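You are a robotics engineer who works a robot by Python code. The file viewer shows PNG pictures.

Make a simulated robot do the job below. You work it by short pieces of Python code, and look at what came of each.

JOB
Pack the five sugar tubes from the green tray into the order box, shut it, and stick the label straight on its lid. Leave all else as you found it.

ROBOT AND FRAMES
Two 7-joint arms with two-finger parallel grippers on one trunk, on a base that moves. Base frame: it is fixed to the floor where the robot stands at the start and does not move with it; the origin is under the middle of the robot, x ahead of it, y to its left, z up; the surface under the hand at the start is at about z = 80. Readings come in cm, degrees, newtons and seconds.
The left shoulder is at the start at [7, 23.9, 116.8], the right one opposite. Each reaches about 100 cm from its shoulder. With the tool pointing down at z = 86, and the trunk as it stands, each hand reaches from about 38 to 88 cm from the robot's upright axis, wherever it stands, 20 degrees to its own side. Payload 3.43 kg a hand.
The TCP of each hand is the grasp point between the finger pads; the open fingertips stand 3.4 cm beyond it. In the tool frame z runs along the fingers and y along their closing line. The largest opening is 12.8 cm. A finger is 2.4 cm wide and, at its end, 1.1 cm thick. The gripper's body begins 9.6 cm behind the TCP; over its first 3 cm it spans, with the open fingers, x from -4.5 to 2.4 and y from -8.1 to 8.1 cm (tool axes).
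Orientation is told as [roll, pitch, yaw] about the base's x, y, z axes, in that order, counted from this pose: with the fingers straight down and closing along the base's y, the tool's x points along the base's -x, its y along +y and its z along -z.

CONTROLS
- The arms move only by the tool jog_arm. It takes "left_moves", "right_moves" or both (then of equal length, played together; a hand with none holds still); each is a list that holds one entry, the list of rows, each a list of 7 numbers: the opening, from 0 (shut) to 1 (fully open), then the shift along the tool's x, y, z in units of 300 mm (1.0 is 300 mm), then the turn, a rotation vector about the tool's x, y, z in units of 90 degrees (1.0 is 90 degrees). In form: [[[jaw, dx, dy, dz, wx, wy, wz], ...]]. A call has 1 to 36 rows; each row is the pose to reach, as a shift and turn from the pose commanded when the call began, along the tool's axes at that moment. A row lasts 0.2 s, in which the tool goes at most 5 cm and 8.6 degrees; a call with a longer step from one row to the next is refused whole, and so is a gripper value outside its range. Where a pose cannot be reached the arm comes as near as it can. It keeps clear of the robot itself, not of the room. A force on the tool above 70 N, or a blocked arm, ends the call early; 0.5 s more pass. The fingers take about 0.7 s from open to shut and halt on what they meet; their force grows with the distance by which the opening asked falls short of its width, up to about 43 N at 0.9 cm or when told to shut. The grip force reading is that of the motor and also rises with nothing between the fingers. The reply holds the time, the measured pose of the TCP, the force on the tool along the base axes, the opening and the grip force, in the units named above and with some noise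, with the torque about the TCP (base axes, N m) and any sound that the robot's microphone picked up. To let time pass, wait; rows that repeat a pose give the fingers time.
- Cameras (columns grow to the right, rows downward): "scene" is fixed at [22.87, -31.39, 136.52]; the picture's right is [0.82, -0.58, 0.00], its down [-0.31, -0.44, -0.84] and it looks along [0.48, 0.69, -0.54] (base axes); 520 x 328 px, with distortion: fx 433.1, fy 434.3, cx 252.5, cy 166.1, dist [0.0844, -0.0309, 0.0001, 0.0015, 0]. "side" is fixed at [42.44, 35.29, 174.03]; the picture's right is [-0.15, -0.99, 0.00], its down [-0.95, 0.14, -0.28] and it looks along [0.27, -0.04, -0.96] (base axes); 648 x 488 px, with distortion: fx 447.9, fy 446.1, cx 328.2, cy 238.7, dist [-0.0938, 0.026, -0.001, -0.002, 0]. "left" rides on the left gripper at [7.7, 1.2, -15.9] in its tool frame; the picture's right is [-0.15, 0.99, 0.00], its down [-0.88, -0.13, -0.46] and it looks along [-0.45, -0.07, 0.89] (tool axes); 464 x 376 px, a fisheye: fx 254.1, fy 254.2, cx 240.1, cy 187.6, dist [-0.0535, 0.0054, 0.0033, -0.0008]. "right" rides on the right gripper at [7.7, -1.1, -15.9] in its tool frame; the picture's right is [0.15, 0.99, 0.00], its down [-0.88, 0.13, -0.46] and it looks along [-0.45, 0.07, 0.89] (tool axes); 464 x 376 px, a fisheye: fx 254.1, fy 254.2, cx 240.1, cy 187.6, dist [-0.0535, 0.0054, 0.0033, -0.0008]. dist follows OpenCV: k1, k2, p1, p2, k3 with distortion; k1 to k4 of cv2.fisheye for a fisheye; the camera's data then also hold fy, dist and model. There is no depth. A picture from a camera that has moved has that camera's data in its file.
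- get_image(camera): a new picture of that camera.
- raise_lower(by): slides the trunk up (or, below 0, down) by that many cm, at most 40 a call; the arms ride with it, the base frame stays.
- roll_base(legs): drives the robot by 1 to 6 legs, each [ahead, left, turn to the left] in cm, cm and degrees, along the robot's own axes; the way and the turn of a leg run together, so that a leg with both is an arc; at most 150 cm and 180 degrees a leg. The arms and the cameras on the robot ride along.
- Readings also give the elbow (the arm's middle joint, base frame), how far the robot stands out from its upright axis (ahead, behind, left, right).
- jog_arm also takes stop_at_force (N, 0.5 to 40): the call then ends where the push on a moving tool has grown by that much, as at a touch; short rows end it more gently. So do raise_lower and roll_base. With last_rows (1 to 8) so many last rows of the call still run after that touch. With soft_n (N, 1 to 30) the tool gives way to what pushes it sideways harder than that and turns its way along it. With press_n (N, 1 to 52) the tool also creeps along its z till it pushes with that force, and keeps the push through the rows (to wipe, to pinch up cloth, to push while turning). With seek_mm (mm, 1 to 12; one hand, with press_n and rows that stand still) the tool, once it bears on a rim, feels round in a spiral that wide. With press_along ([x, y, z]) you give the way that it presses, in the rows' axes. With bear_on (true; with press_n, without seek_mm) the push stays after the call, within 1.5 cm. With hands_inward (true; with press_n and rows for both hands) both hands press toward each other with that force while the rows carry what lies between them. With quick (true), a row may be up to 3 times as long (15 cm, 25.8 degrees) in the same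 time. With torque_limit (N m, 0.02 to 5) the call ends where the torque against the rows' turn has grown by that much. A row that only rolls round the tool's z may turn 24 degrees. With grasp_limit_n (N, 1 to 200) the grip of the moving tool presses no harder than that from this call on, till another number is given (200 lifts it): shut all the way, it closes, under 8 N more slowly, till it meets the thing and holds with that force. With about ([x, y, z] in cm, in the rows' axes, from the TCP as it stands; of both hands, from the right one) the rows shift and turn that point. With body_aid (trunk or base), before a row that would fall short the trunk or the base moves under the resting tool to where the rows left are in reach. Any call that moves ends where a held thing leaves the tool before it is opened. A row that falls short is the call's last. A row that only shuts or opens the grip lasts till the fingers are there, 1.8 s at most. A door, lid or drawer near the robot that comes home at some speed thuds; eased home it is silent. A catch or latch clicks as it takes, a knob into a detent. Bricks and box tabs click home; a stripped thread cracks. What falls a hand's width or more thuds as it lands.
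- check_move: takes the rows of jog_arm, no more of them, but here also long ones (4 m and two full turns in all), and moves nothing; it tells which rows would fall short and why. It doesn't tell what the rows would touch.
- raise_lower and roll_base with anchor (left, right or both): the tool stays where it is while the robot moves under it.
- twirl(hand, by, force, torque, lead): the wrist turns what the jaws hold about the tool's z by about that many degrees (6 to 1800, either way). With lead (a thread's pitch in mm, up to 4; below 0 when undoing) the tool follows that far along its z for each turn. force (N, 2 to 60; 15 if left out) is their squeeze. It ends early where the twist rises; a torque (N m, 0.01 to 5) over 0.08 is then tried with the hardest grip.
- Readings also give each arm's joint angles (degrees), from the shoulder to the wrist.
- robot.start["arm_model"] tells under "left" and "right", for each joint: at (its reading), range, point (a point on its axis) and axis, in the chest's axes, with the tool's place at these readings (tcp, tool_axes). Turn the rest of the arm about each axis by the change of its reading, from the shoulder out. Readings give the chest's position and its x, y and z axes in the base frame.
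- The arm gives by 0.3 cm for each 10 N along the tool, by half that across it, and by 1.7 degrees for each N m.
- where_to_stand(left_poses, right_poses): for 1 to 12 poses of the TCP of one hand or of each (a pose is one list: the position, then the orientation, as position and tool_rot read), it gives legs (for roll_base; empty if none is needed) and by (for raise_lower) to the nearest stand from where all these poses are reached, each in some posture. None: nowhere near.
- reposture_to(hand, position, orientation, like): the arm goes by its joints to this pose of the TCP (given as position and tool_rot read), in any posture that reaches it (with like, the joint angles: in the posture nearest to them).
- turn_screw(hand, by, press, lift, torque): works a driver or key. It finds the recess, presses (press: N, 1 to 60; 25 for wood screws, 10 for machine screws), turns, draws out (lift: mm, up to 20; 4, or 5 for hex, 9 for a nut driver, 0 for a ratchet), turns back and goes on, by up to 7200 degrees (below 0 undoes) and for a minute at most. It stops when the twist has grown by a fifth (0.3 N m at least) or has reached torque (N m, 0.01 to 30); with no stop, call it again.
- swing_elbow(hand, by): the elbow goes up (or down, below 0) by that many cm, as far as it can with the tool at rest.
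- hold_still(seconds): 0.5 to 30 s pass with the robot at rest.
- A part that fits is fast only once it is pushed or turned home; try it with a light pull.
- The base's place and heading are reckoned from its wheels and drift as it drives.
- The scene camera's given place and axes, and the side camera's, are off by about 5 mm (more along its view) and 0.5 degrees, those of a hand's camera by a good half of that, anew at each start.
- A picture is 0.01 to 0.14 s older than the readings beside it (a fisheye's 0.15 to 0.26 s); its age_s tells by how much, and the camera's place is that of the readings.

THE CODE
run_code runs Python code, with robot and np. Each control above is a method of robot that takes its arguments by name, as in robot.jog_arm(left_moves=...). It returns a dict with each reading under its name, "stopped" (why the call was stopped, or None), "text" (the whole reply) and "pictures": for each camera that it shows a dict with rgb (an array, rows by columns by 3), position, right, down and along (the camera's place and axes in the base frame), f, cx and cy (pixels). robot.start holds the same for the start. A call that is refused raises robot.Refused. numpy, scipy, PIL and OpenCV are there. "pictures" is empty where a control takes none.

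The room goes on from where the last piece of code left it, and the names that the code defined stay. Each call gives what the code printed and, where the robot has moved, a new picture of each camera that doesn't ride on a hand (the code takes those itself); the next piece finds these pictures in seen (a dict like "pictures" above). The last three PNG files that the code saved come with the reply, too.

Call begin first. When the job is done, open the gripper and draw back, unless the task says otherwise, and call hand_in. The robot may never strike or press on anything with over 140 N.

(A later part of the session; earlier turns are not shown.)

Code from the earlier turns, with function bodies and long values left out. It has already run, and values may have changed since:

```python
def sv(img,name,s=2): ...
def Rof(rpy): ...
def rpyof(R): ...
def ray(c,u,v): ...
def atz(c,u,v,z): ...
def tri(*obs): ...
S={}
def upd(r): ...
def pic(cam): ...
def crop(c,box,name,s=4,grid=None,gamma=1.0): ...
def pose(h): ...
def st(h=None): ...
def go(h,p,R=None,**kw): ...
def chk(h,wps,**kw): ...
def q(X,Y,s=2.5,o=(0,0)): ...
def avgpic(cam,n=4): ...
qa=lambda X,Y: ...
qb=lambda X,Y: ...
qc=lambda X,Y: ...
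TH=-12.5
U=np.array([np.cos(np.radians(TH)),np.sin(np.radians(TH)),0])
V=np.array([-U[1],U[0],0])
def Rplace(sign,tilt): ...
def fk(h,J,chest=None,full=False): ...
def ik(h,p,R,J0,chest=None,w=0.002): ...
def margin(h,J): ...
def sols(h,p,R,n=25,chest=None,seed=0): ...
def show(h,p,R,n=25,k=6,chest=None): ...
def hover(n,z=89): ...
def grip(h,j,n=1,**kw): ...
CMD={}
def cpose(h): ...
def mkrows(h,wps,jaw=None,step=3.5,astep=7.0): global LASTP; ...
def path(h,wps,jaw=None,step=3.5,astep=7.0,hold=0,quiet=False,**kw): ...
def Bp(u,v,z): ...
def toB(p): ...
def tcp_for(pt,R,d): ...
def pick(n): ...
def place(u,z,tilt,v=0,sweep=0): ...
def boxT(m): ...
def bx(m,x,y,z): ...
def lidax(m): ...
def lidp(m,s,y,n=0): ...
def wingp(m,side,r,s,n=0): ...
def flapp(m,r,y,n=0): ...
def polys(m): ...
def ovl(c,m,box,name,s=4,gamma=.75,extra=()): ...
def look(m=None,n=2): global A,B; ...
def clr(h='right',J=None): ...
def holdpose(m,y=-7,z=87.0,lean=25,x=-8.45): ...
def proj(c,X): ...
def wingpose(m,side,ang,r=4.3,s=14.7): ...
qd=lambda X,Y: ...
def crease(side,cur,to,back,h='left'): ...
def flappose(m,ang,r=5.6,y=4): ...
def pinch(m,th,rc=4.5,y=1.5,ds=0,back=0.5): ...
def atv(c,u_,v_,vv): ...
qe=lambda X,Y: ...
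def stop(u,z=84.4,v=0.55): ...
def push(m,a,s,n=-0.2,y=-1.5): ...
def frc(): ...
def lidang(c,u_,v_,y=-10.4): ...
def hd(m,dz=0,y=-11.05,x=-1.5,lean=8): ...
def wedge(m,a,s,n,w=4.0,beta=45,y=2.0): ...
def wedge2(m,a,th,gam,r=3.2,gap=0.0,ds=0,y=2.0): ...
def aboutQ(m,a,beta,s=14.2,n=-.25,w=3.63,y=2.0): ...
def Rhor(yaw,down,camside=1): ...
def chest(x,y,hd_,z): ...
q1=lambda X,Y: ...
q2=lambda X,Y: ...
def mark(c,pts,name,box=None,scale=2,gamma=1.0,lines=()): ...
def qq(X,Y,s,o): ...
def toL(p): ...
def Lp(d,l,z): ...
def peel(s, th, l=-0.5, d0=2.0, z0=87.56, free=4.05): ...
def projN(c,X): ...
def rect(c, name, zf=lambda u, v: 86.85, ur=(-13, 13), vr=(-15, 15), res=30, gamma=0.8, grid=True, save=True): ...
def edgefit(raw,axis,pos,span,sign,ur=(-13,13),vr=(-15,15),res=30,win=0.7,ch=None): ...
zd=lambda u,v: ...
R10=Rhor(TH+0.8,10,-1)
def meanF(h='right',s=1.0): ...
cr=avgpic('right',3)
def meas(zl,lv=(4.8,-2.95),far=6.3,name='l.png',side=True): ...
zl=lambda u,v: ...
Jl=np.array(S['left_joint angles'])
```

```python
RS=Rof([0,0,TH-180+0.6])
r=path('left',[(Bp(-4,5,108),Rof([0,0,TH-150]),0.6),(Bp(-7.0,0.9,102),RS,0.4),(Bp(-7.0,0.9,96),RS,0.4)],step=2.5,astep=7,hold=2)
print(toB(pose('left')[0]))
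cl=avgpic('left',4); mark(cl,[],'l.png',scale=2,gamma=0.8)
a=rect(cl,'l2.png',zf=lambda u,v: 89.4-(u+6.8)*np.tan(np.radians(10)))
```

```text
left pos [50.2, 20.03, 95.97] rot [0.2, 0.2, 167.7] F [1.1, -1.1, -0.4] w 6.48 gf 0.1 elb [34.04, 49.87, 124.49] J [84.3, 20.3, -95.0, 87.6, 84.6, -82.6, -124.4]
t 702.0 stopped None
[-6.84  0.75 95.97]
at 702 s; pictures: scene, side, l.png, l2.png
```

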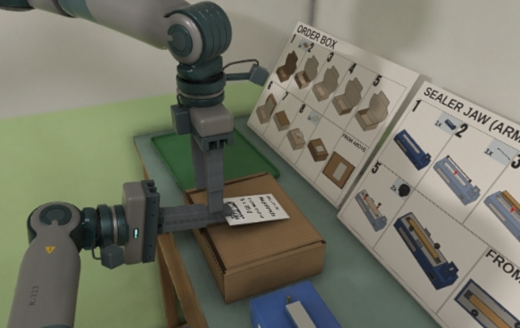

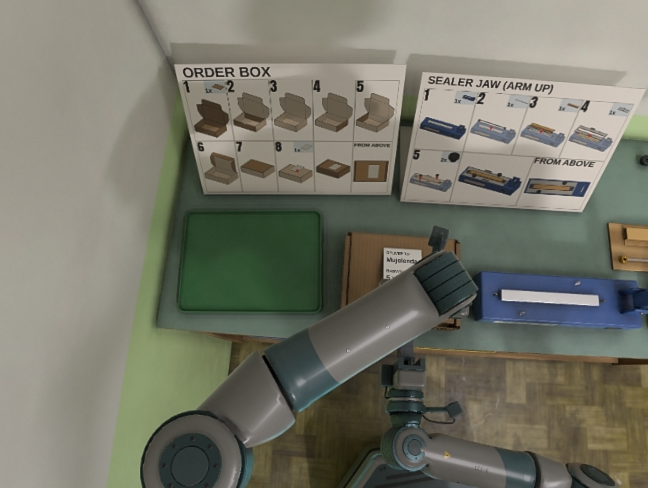

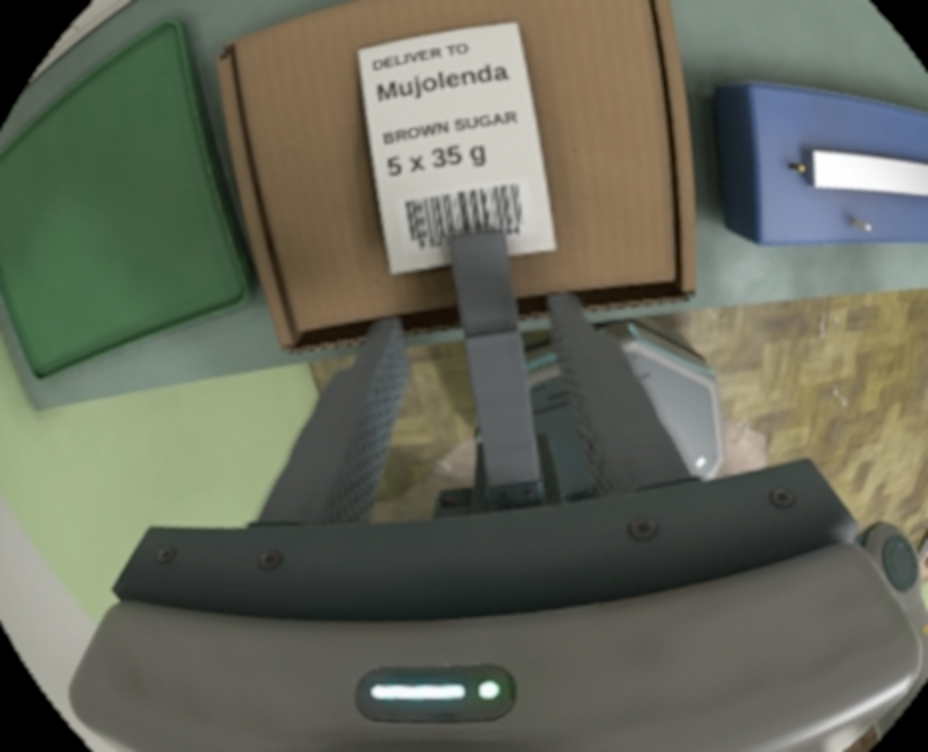

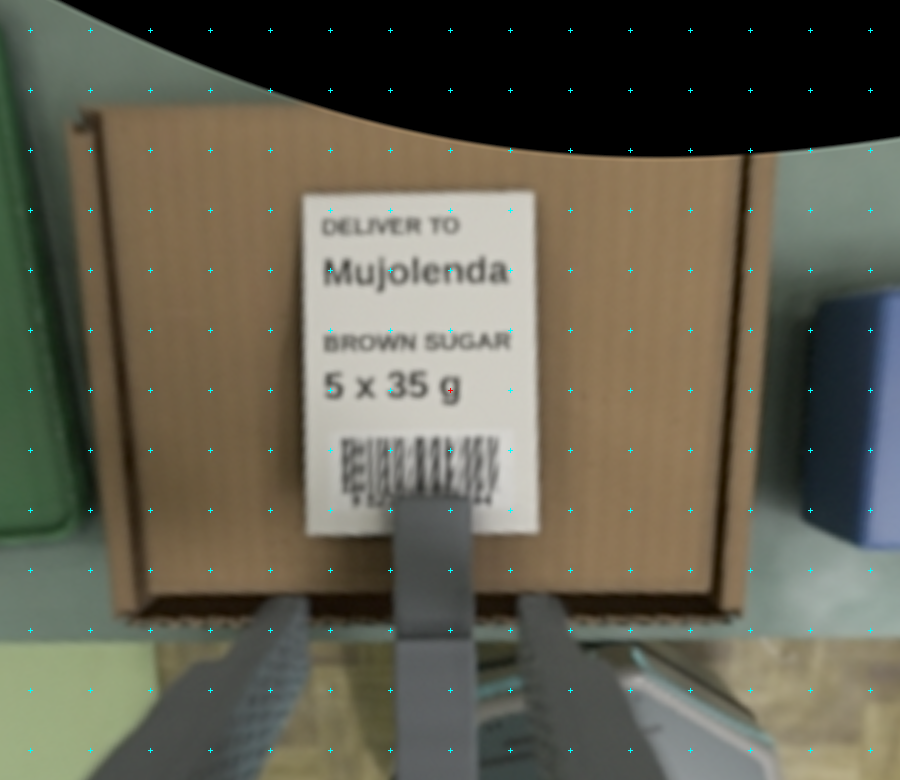

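```python
r=grip('left',0.38,n=3)
r=path('left',[(Bp(-6.9,0.9,90.9),RS)],jaw=0.38,step=0.5,hold=2,stop_at_force=3)
print(toB(pose('left')[0]))
R10=Rhor(TH+0.65,10,-1)
r=path('right',[(Bp(-6.75,0.45,89.08),R10)],step=0.3,astep=1,hold=2)
print(meanF('right',0.6),meanF('left',0.6))
cl=avgpic('left',4); mark(cl,[],'l.png',scale=2,gamma=0.8)
cr=avgpic('right',3); mark(cr,[],'r.png',box=(140,20,380,260),scale=4,gamma=0.8)
```

```text
left pos [50.2, 20.08, 96.02] rot [0.2, -0.1, 168.0] F [-0.8, 0.7, 0.2] w 4.96 gf 0.1 elb [34.04, 49.87, 124.49] J [84.2, 20.3, -94.9, 87.5, 84.8, -82.7, -124.4]
t 704.2 stopped None
left pos [50.19, 20.26, 91.06] rot [0.1, -0.1, 168.0] F [-0.1, -0.5, -0.3] w 4.99 gf 0.0 elb [33.88, 49.21, 121.11] J [80.1, 19.6, -96.2, 85.1, 81.4, -79.7, -125.3]
t 707.5 stopped None
[-6.9   0.97 91.06]
right pos [50.25, 19.73, 89.01] rot [-80.1, 0.1, 77.9] F [-0.3, 0.4, 0.4] w 0.0 gf 39.3 elb [12.74, -5.82, 90.64] J [25.0, -1.6, -64.4, 87.7, -56.3, -80.5, -11.7]
t 709.5 stopped None
(array([ 0.17,  0.36, -0.08]), array([ 0.02, -0.01,  0.  ])) (array([ 0.01, -0.09,  0.18]), array([-0.02,  0.02,  0.  ]))
at 711 s; pictures: scene, side, l.png, r.png
```

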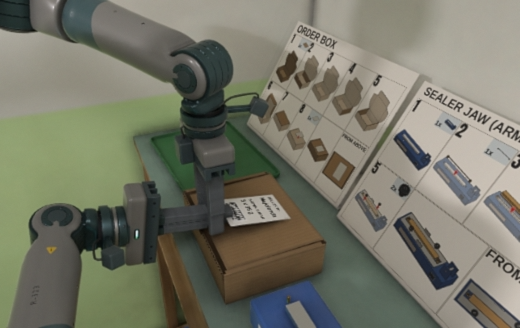

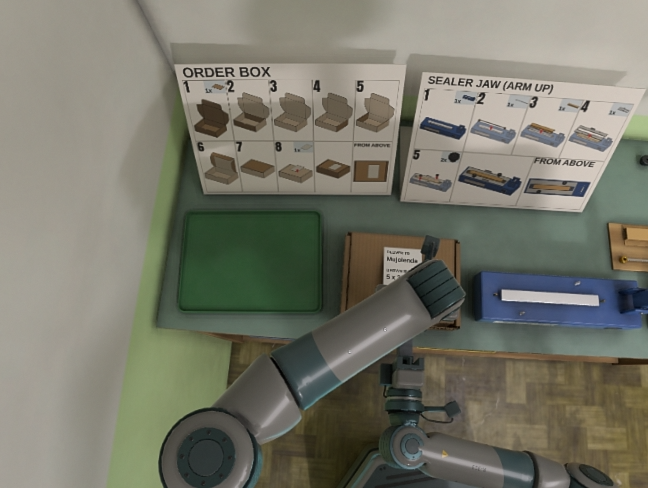

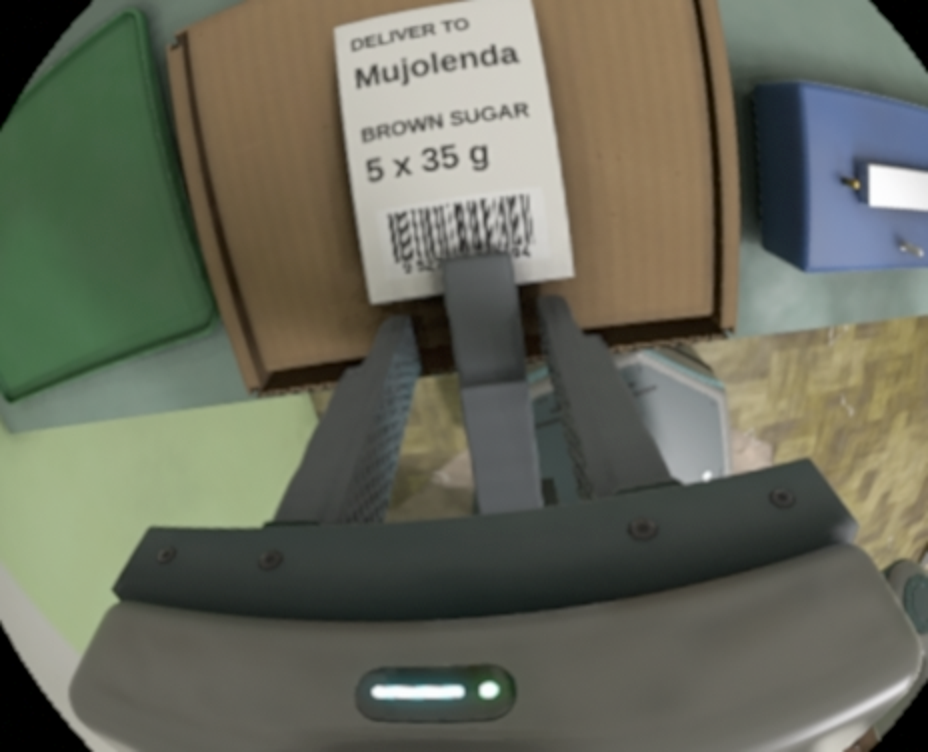

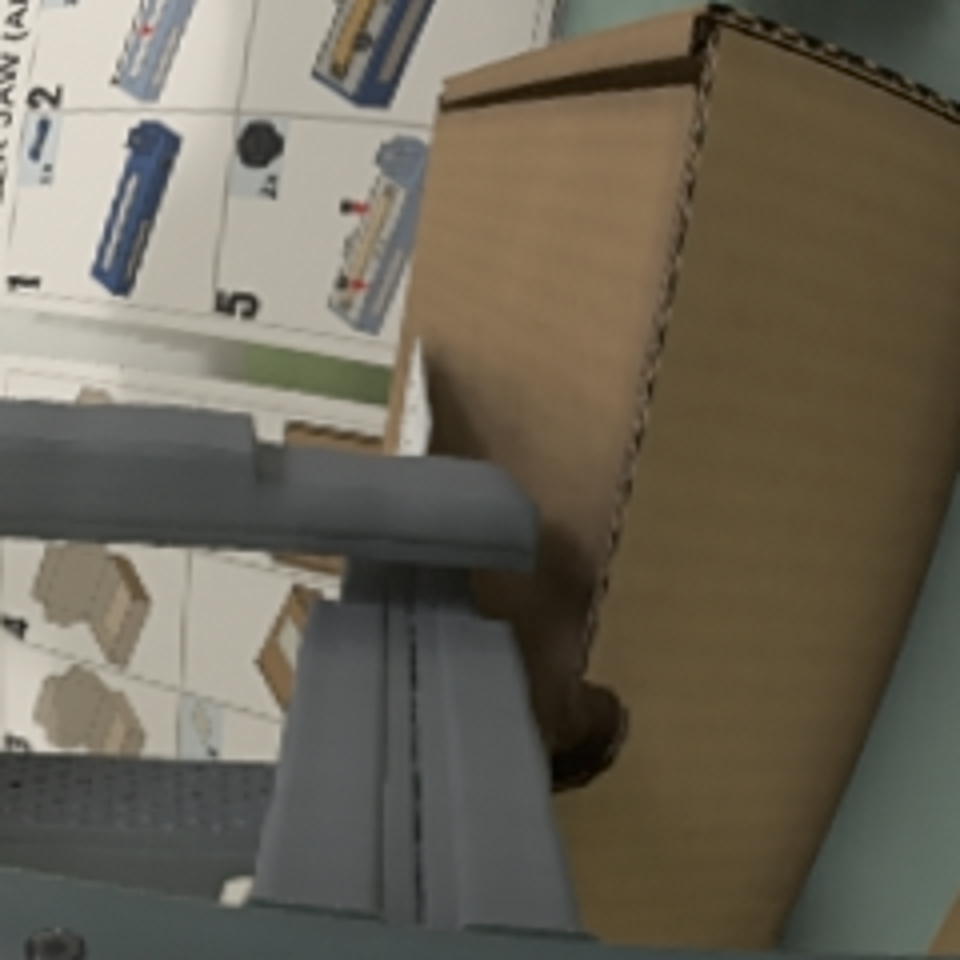

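```python
r=path('left',[(Bp(-6.35,0.9,90.8),RS)],jaw=0.38,step=0.3,hold=2,stop_at_force=2)
print(toB(pose('left')[0]))
r=grip('right',0.04,n=3)
print(meanF('right',0.6),meanF('left',0.6))
cl=avgpic('left',4); mark(cl,[],'l.png',scale=2,gamma=0.8)
cr=avgpic('right',3); mark(cr,[],'r.png',box=(140,20,380,260),scale=4,gamma=0.8)
print(r['text'][-400:])
```

```text
left pos [50.66, 20.17, 90.6] rot [0.1, 0.0, 168.1] F [0.4, 0.0, -0.1] w 5.33 gf 0.2 elb [33.56, 49.1, 121.1] J [79.9, 19.1, -96.1, 83.9, 81.2, -79.6, -126.0]
t 712.7 stopped None
[-6.42  0.98 90.6 ]
right pos [50.29, 19.76, 88.98] rot [-80.1, 0.1, 77.9] F [0.8, -0.4, -0.2] w 0.59 gf 0.0 elb [12.27, -5.63, 90.48] J [25.1, -1.7, -64.4, 87.6, -56.3, -80.4, -11.7]
t 713.6 stopped None
(array([-0.32,  0.1 ,  0.11]), array([-0.03, -0.03, -0.03])) (array([ 0.11, -0.13, -0.28]), array([-0.01, -0.05,  0.02]))
ngles: [25.1, -1.7, -64.4, 87.6, -56.3, -80.4, -11.7]
right_elbow: [12.27, -5.63, 90.48]
right joints allow a turn about the tool's z of: [70.0, -230.0]
trunk travel left (down, up): [-76.6, 17.4]
robot x, y, heading: [-13.77, 13.65, 0.3]
stands out: [74.4, 29.9, 42.4, 30.6]
chest position: [-13.32, 13.92, 128.64]
chest axes: [[1.0, 0.0029, -0.0041], [-0.0029, 1.0, -0.0007], [0.0041, 0.0007, 1.0]]
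at 715 s; pictures: scene, side, l.png, r.png
```

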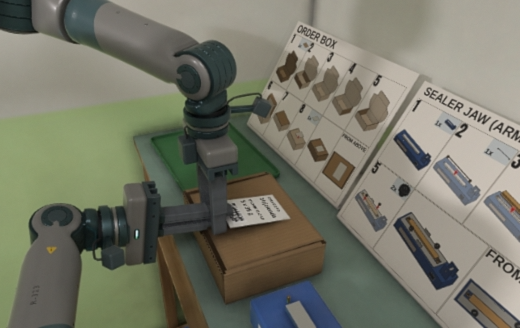

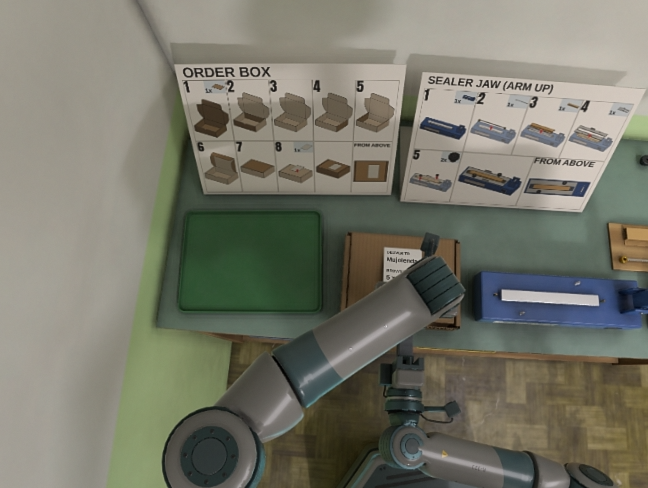

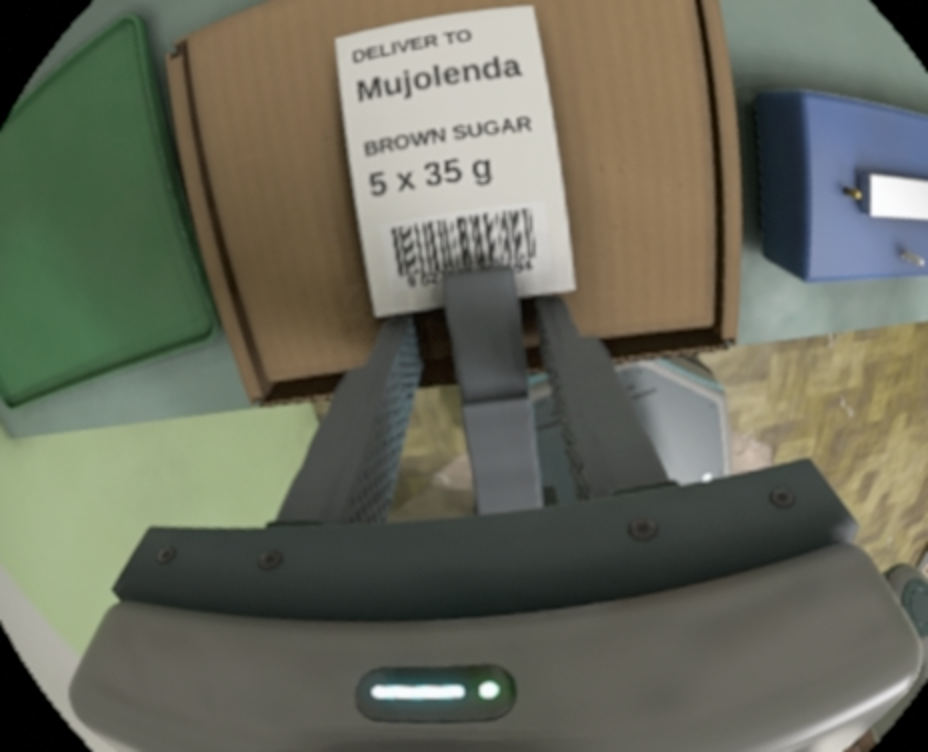

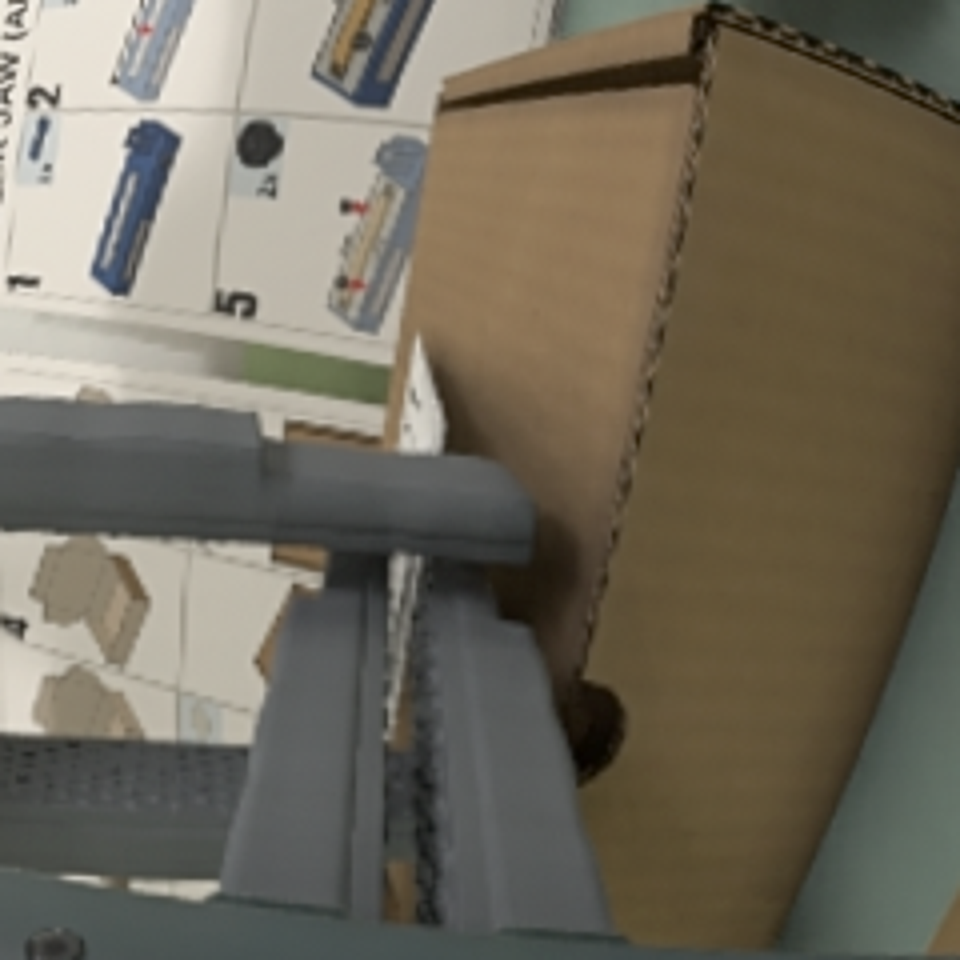

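```python
p0,R0=cpose('right')
r=path('right',[(p0-3.0*R0[:,2],R0)],jaw=0.04,step=0.2,hold=3,stop_at_force=3)
print(r['text'][:300])
cl=avgpic('left',4); mark(cl,[],'l.png',scale=2,gamma=0.8)
cr=avgpic('right',3); mark(cr,[],'r.png',box=(140,20,380,260),scale=4,gamma=0.8)
a=rect(cl,'l2.png',zf=zd)
print('label L',edgefit(a,'v',4.8,(-4,5),1),'R',edgefit(a,'v',-2.9,(-4,5),-1),'near',edgefit(a,'u',-5,(-2,4),-1))
print('lid L',edgefit(a,'v',11.4,(-7,6),1,win=0.3),'R',edgefit(a,'v',-9.5,(-7,5),-1,win=0.4))
```

```text
right pos [50.13, 19.62, 90.02] rot [-56.5, -12.7, 54.9] F [0.5, -0.1, -0.1] w 0.58 gf 0.2 elb [15.92, 0.58, 93.51] J [30.5, -10.4, -55.7, 86.5, -38.3, -100.2, -3.4]
t 716.8 stopped stopped in row 7 (right hand): the force on the tool changed by as much as was asked (hand on the other arm); the commanded pose now lies on the row's line, as far along as the tool got
clock: 716.8
left_position: [50.66, 20.18, 90.57]
left_tool_rot: [0.1, -0.3, 168.0]
left_wrist_force: [0.2, 0.1, -1.0]
left_ft_torque: [0.0, -0.03, 0.0]
left_gripper_width: 4.9
left_grasp_force: 0.0
left_joint angles: [80.7, 18.9, -97.2, 83.7, 82.3, -79.0, -126.1]
left_elbow: [33.82, 48.66, 121.65]

label L (5.05, -4.81, 0.324) R (-2.82, 8.15, 0.207) near (-5.15, 11.45, 0.324)
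lid L (11.51, 0.2, 0.011) R (-9.57, 0.46, 0.005)
at 717 s; pictures: scene, side, l.png, r.png, l2.png
```

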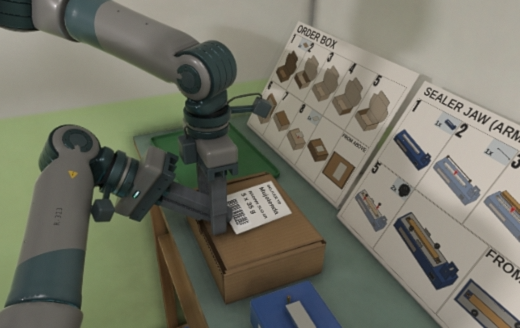

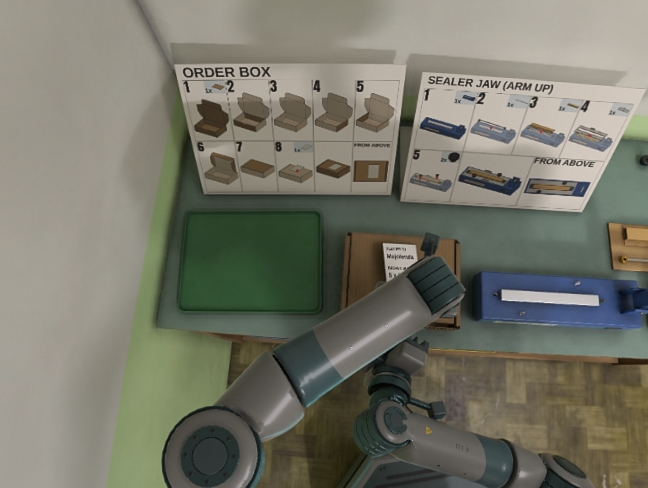

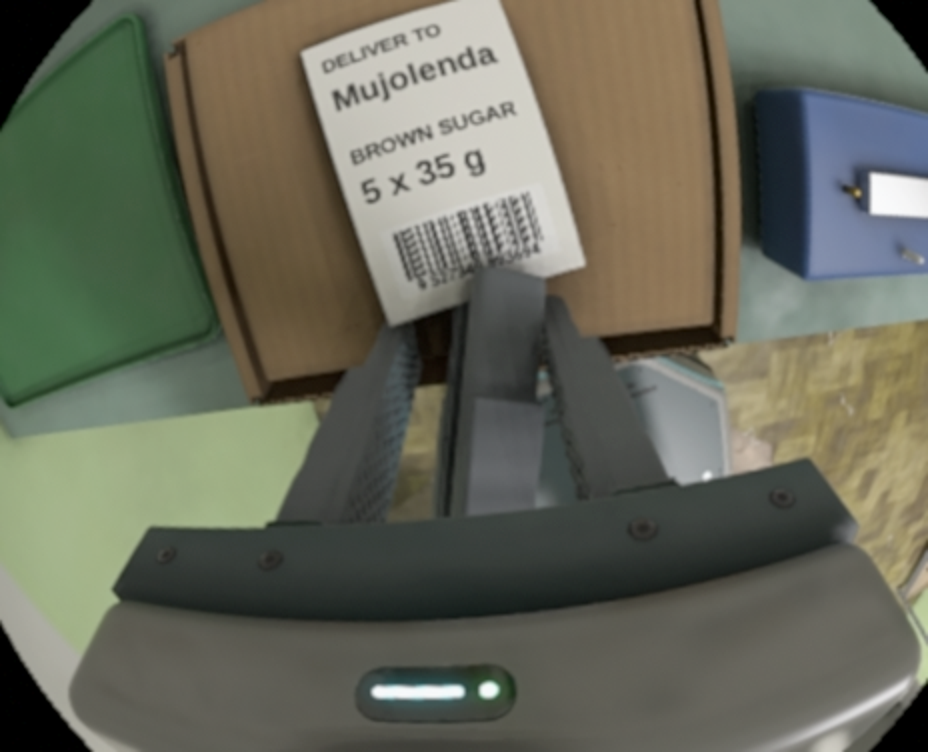

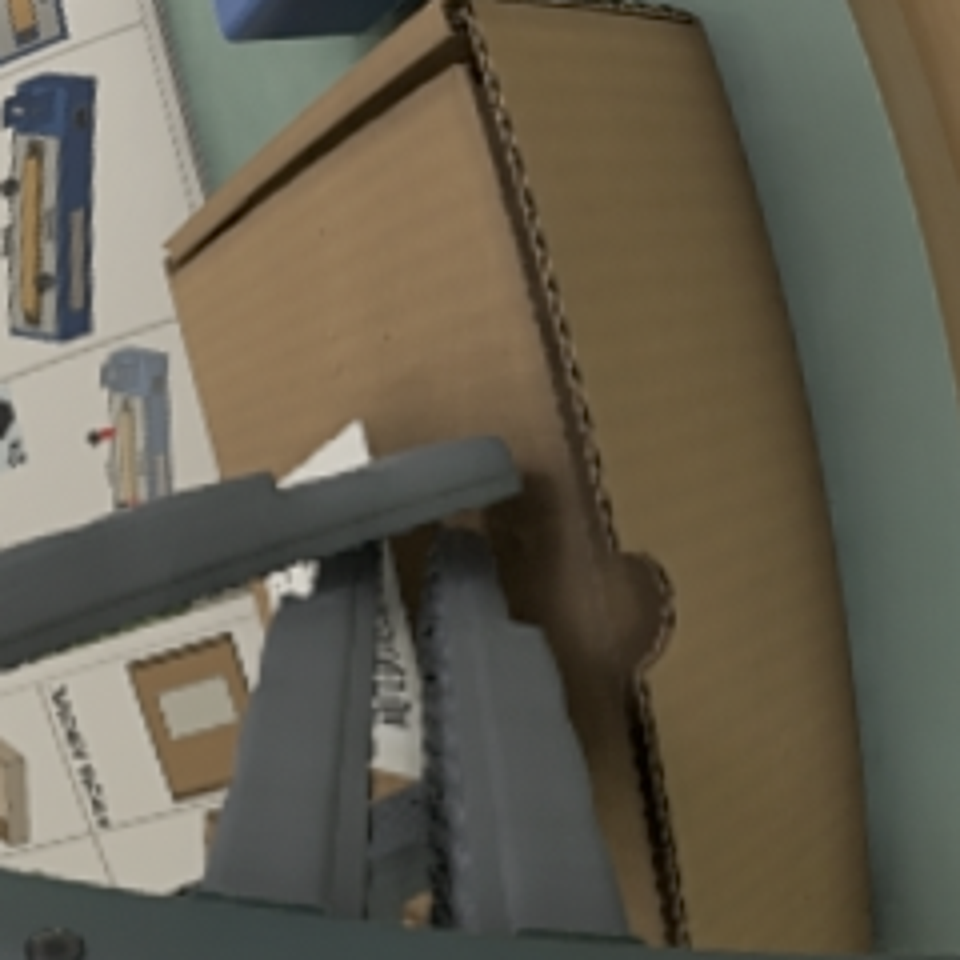

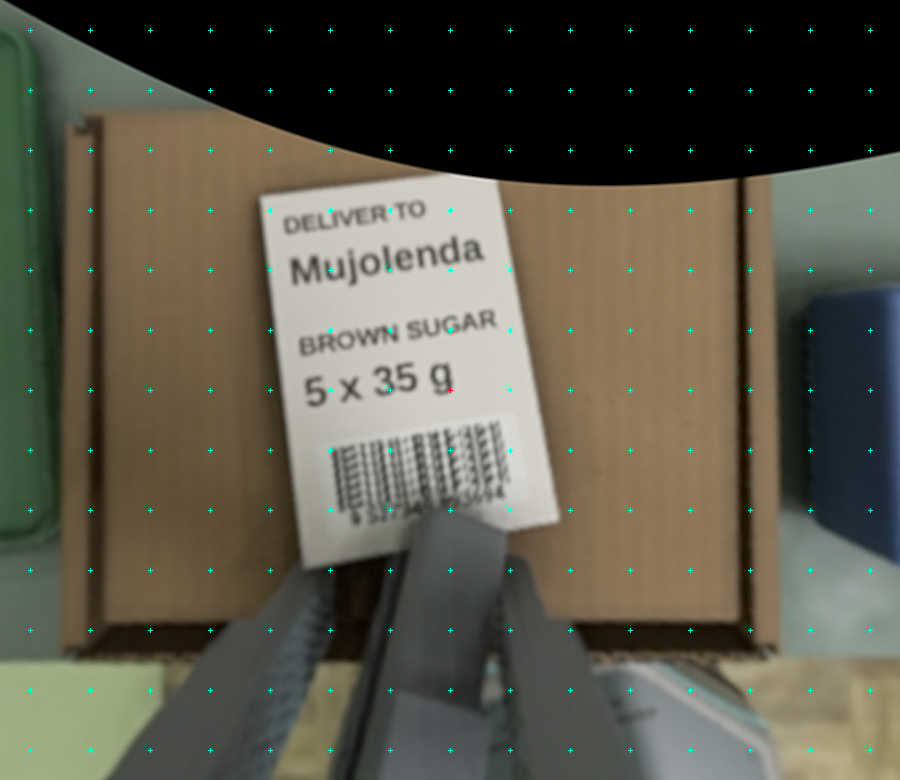

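```python
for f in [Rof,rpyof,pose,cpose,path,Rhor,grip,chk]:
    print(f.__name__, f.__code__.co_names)
print(np.round(R0,3), p0)
print(r['text'])
print({k:(np.round(v[0],2),np.round(v[1],3)) for k,v in CMD.items()})
```

```text
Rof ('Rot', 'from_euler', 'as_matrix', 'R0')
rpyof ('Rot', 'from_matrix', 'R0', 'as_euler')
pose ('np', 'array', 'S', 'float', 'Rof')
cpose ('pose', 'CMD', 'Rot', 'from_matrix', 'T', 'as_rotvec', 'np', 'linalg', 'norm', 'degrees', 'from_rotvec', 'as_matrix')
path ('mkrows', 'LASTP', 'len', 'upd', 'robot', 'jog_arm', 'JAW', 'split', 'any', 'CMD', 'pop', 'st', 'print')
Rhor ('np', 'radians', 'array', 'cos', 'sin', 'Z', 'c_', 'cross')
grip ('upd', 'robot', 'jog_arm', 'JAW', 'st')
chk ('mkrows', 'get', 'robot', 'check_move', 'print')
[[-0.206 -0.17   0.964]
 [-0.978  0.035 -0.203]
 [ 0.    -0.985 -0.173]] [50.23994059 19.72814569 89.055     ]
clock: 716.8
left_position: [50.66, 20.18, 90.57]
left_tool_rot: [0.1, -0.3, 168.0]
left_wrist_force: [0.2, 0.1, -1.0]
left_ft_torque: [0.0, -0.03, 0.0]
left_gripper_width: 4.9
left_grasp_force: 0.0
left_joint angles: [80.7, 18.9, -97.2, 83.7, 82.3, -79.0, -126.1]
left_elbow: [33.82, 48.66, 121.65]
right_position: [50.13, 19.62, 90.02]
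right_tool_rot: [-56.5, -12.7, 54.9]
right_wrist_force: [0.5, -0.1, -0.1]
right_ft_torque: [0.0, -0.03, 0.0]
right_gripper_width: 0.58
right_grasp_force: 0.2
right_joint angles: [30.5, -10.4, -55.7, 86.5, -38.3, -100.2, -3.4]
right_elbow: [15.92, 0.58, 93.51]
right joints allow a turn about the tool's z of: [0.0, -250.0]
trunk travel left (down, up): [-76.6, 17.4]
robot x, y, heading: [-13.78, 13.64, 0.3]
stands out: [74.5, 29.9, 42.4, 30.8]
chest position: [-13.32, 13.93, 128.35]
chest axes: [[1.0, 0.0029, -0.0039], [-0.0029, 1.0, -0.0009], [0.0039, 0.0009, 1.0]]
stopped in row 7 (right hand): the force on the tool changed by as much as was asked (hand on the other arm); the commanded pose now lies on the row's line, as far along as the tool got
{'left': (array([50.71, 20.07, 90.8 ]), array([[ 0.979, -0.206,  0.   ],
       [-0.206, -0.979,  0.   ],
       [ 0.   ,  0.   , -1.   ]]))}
at 717 s; pictures: none, as the robot has not moved
```

```python
R0=np.diag([-1.,1.,-1.])
print(np.round(Rof([0,0,TH-180+0.6])-RS,4).max(), np.round(rpyof(R10),1))
CMD.pop('right',None)
pc_,Rc_=pose('right'); print(toB(pc_), np.round(Rc_,2))
rows_=mkrows('right',[(Bp(-6.75,0.45,89.08),R10)],jaw=0.04,step=0.3,astep=3.0,hold=0) if False else None
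chk('right',[(Bp(-6.75,0.45,89.1),R10)])
r=path('right',[(Bp(-6.75,0.45,89.1),R10)],jaw=0.04,step=0.3,astep=2.0,hold=2,stop_at_force=3)
print(toB(pose('right')[0]))
cl=avgpic('left',4)
cr=avgpic('right',3); mark(cr,[],'r.png',box=(140,20,380,260),scale=4,gamma=0.8)
a=rect(cl,'l2.png',zf=lambda u,v: 88.75-(u+6.8)*np.tan(np.radians(8.7)))
```

```text
0.0 [-80.    0.   78.2]
[-6.82  0.33 90.02] [[-0.56 -0.35  0.75]
 [-0.8   0.47 -0.38]
 [-0.22 -0.81 -0.54]]
every row is in reach
right pos [50.22, 19.72, 89.1] rot [-79.8, 0.2, 78.1] F [0.3, -0.5, -0.1] w 0.47 gf 0.1 elb [16.2, -7.4, 92.21] J [30.9, 0.8, -72.2, 88.2, -49.8, -86.7, -7.6]
t 720.9 stopped None
[-6.75  0.45 89.1 ]
at 721 s; pictures: scene, side, r.png, l2.png
```

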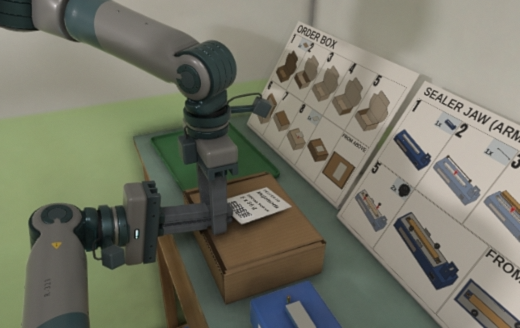

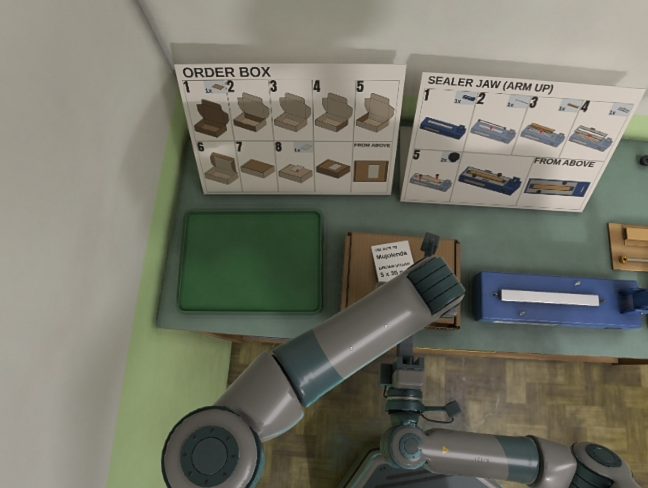

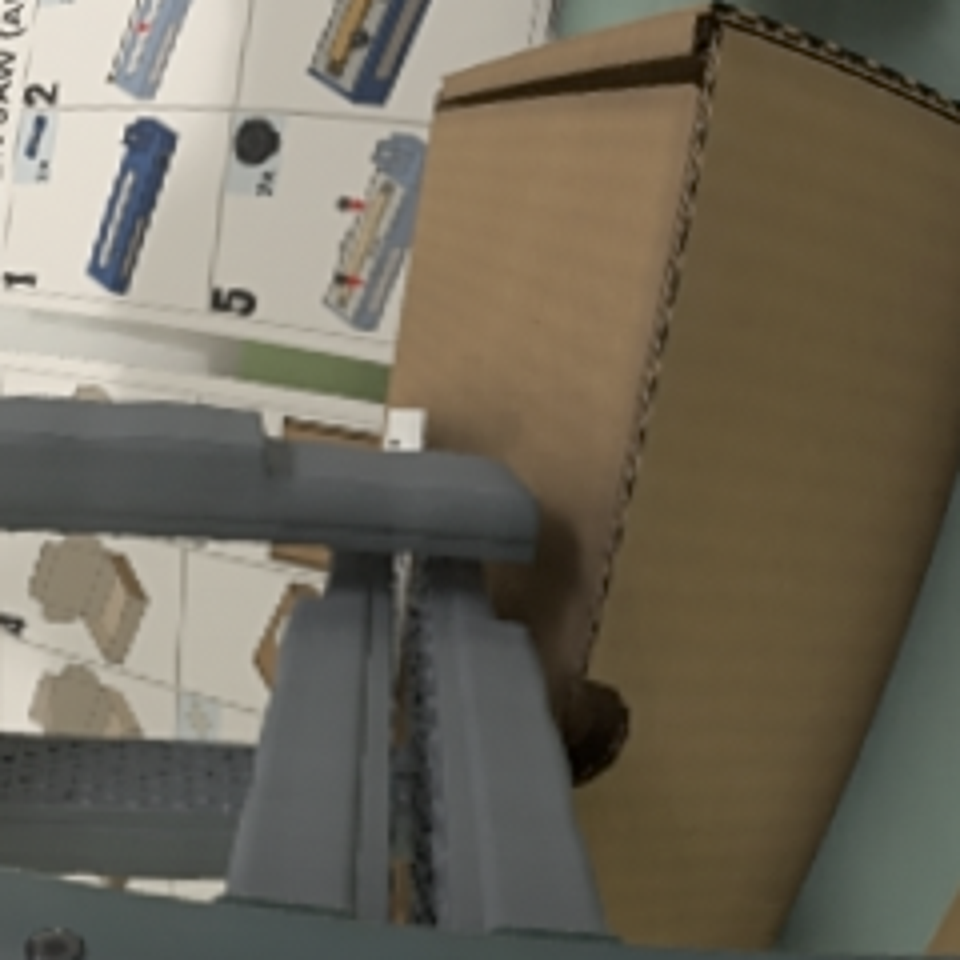

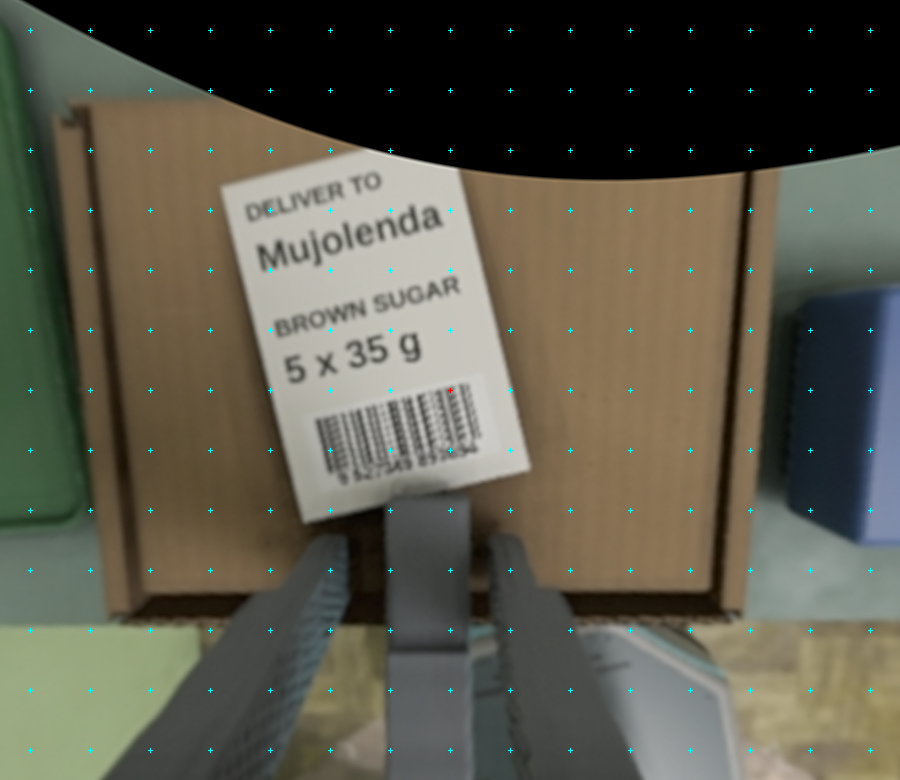

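```python
r=path('left',[(Bp(-6.6,0.9,92.0),RS),(Bp(-6.6,0.9,96),RS),(Bp(0,2,100),RS)],jaw=0.38,step=0.6,hold=2)
cl=avgpic('left',5); csc=avgpic('scene',4)
zt=lambda u,v: 88.75-(u+6.8)*np.tan(np.radians(8.2))
a=rect(cl,'l2.png',zf=zt)
cr=avgpic('right',4); mark(cr,[],'r.png',box=(200,80,300,200),scale=8,gamma=0.7)
mark(csc,[],'sc.png',box=(190,170,320,250),scale=7,gamma=0.8)
```

```text
left pos [57.26, 19.66, 100.07] rot [0.1, -0.1, 168.0] F [0.6, 0.7, -0.3] w 4.9 gf 0.1 elb [35.18, 45.48, 126.58] J [87.6, 14.6, -93.1, 70.7, 88.9, -85.6, -135.9]
t 726.8 stopped None
at 727 s; pictures: scene, side, l2.png, r.png, sc.png
```

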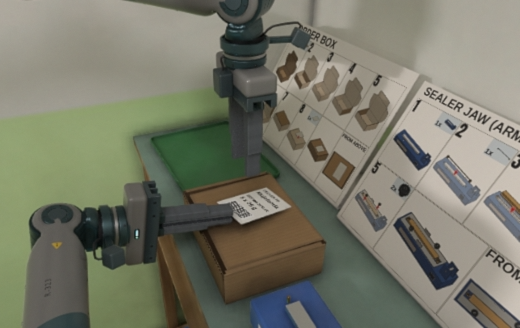

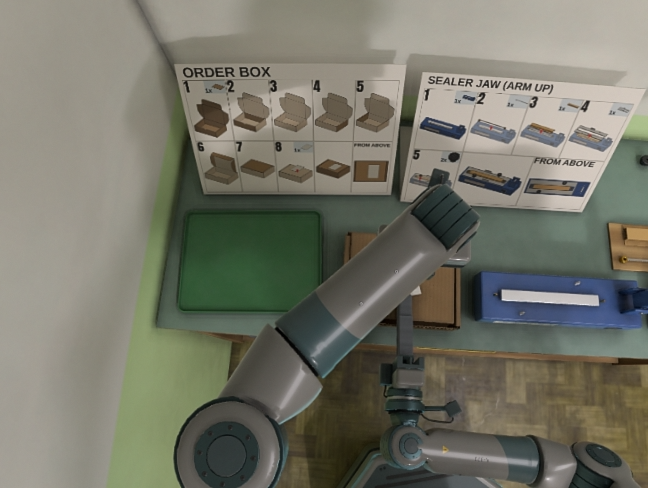

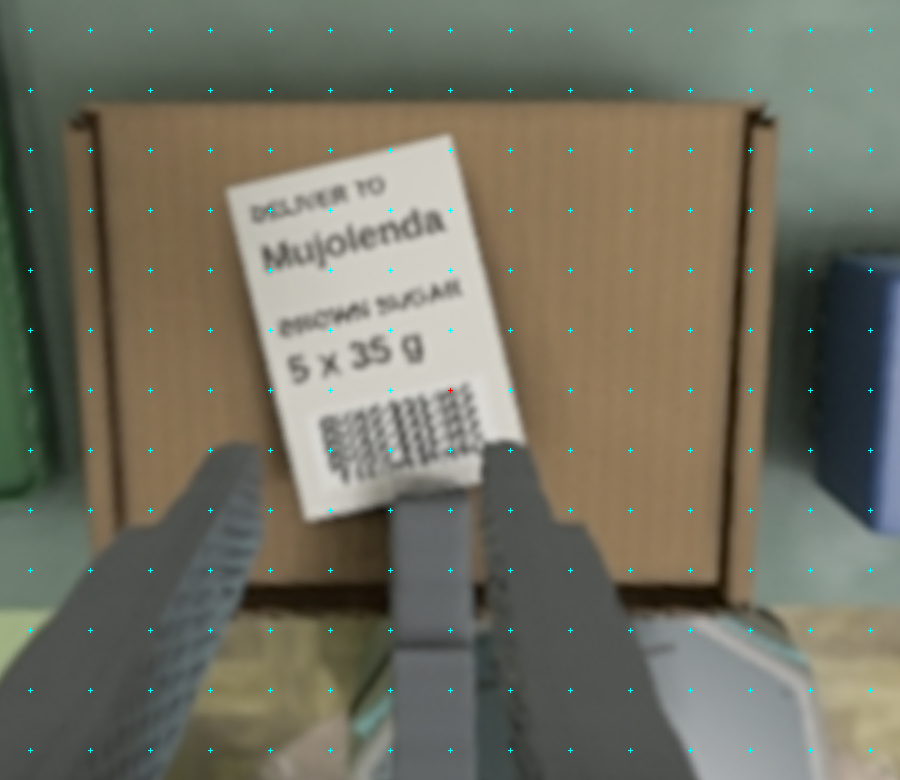

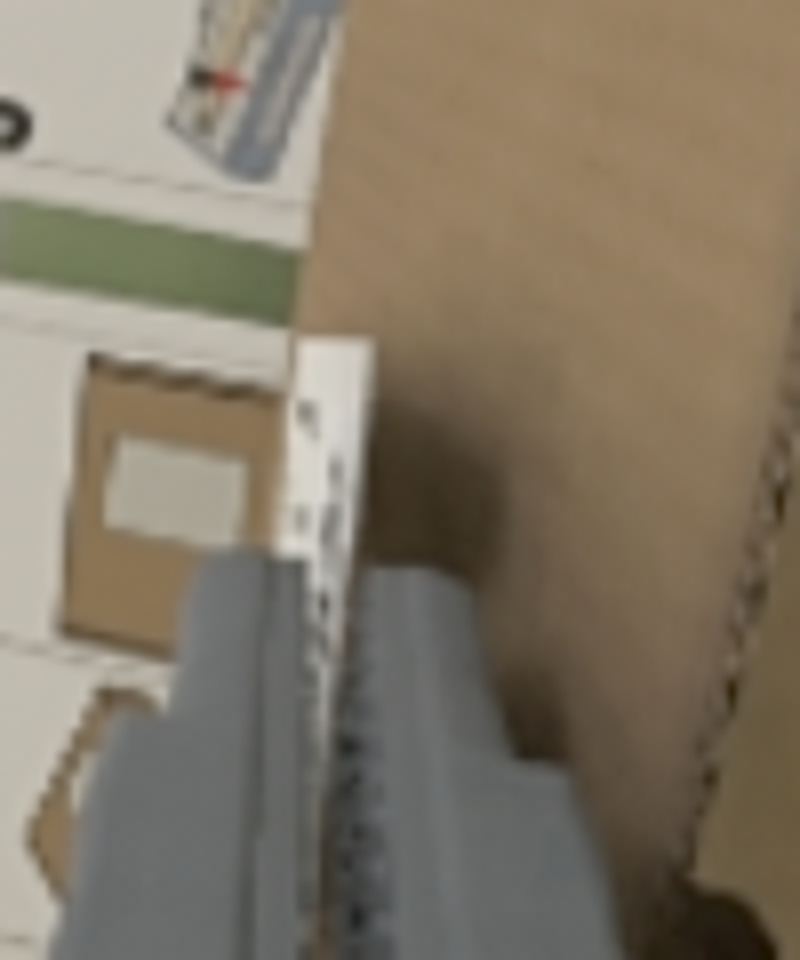

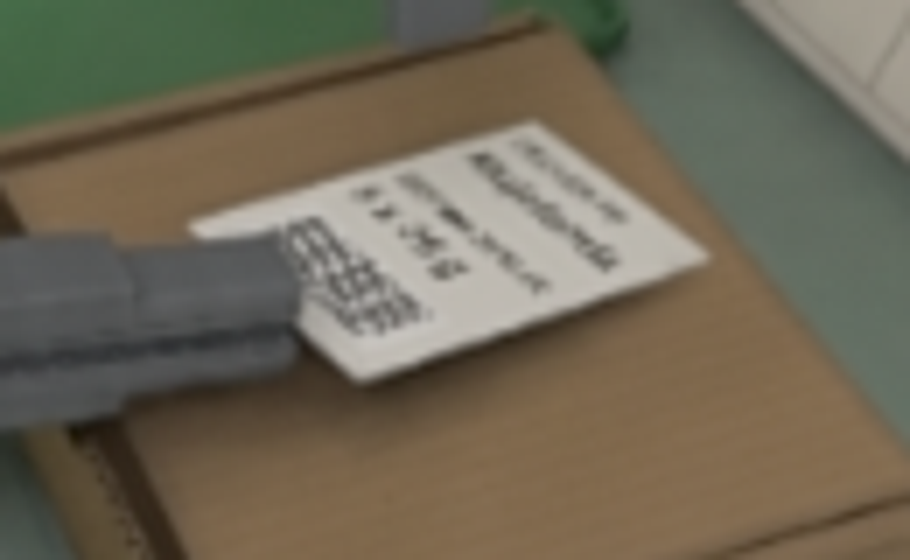

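```python
ya=13.2
eu=np.array([np.cos(np.radians(ya)),np.sin(np.radians(ya))])
cb=np.array([7.65,3.72])+1.6*eu
RB_=Rof([0,0,TH+ya])
wl=[(Bp(3,3,101),Rof([0,0,TH-120])),(Bp(6,3.5,101),Rof([0,0,TH-60])),(Bp(cb[0],cb[1],99),RB_)]
chk('left',wl+[(Bp(cb[0],cb[1],90.2),RB_)])
r=path('left',wl,jaw=0.31,step=1.5,astep=7,hold=1)
r=path('left',[(Bp(cb[0],cb[1],91.6),RB_)],jaw=0.31,step=0.8,hold=3)
print(toB(pose('left')[0]))
cl=avgpic('left',4); csc=avgpic('scene',3)
a=rect(cl,'l2.png',zf=zt,ur=(-10,16))
mark(csc,[],'sc.png',box=(190,160,320,250),scale=7,gamma=0.8)
```

```text
left hand would fall short: row 10, 11, 12 (row 10: joint 7 at its end (1 is at the shoulder); short by 0.6 cm and 154.0 degrees; the last pose is in reach with the trunk moved by -5.0 cm; with body_aid the robot looks for a place from which the rows are in reach)
left pos [66.6, 19.65, 99.04] rot [0.1, 0.1, 0.7] F [-0.9, 0.1, -0.3] w 4.0 gf 0.0 elb [35.59, 33.75, 125.03] J [85.0, -0.9, -88.2, 30.4, 85.5, -86.6, 31.8]
t 733.8 stopped None
left pos [66.56, 19.79, 91.5] rot [0.2, 0.2, 0.7] F [-0.3, -0.4, 0.4] w 4.0 gf 0.2 elb [34.9, 31.13, 121.1] J [80.3, -4.8, -92.5, 20.9, 87.7, -80.3, 26.7]
t 737.3 stopped None
[ 9.18  4.05 91.5 ]
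at 737 s; pictures: scene, side, l2.png, sc.png
```

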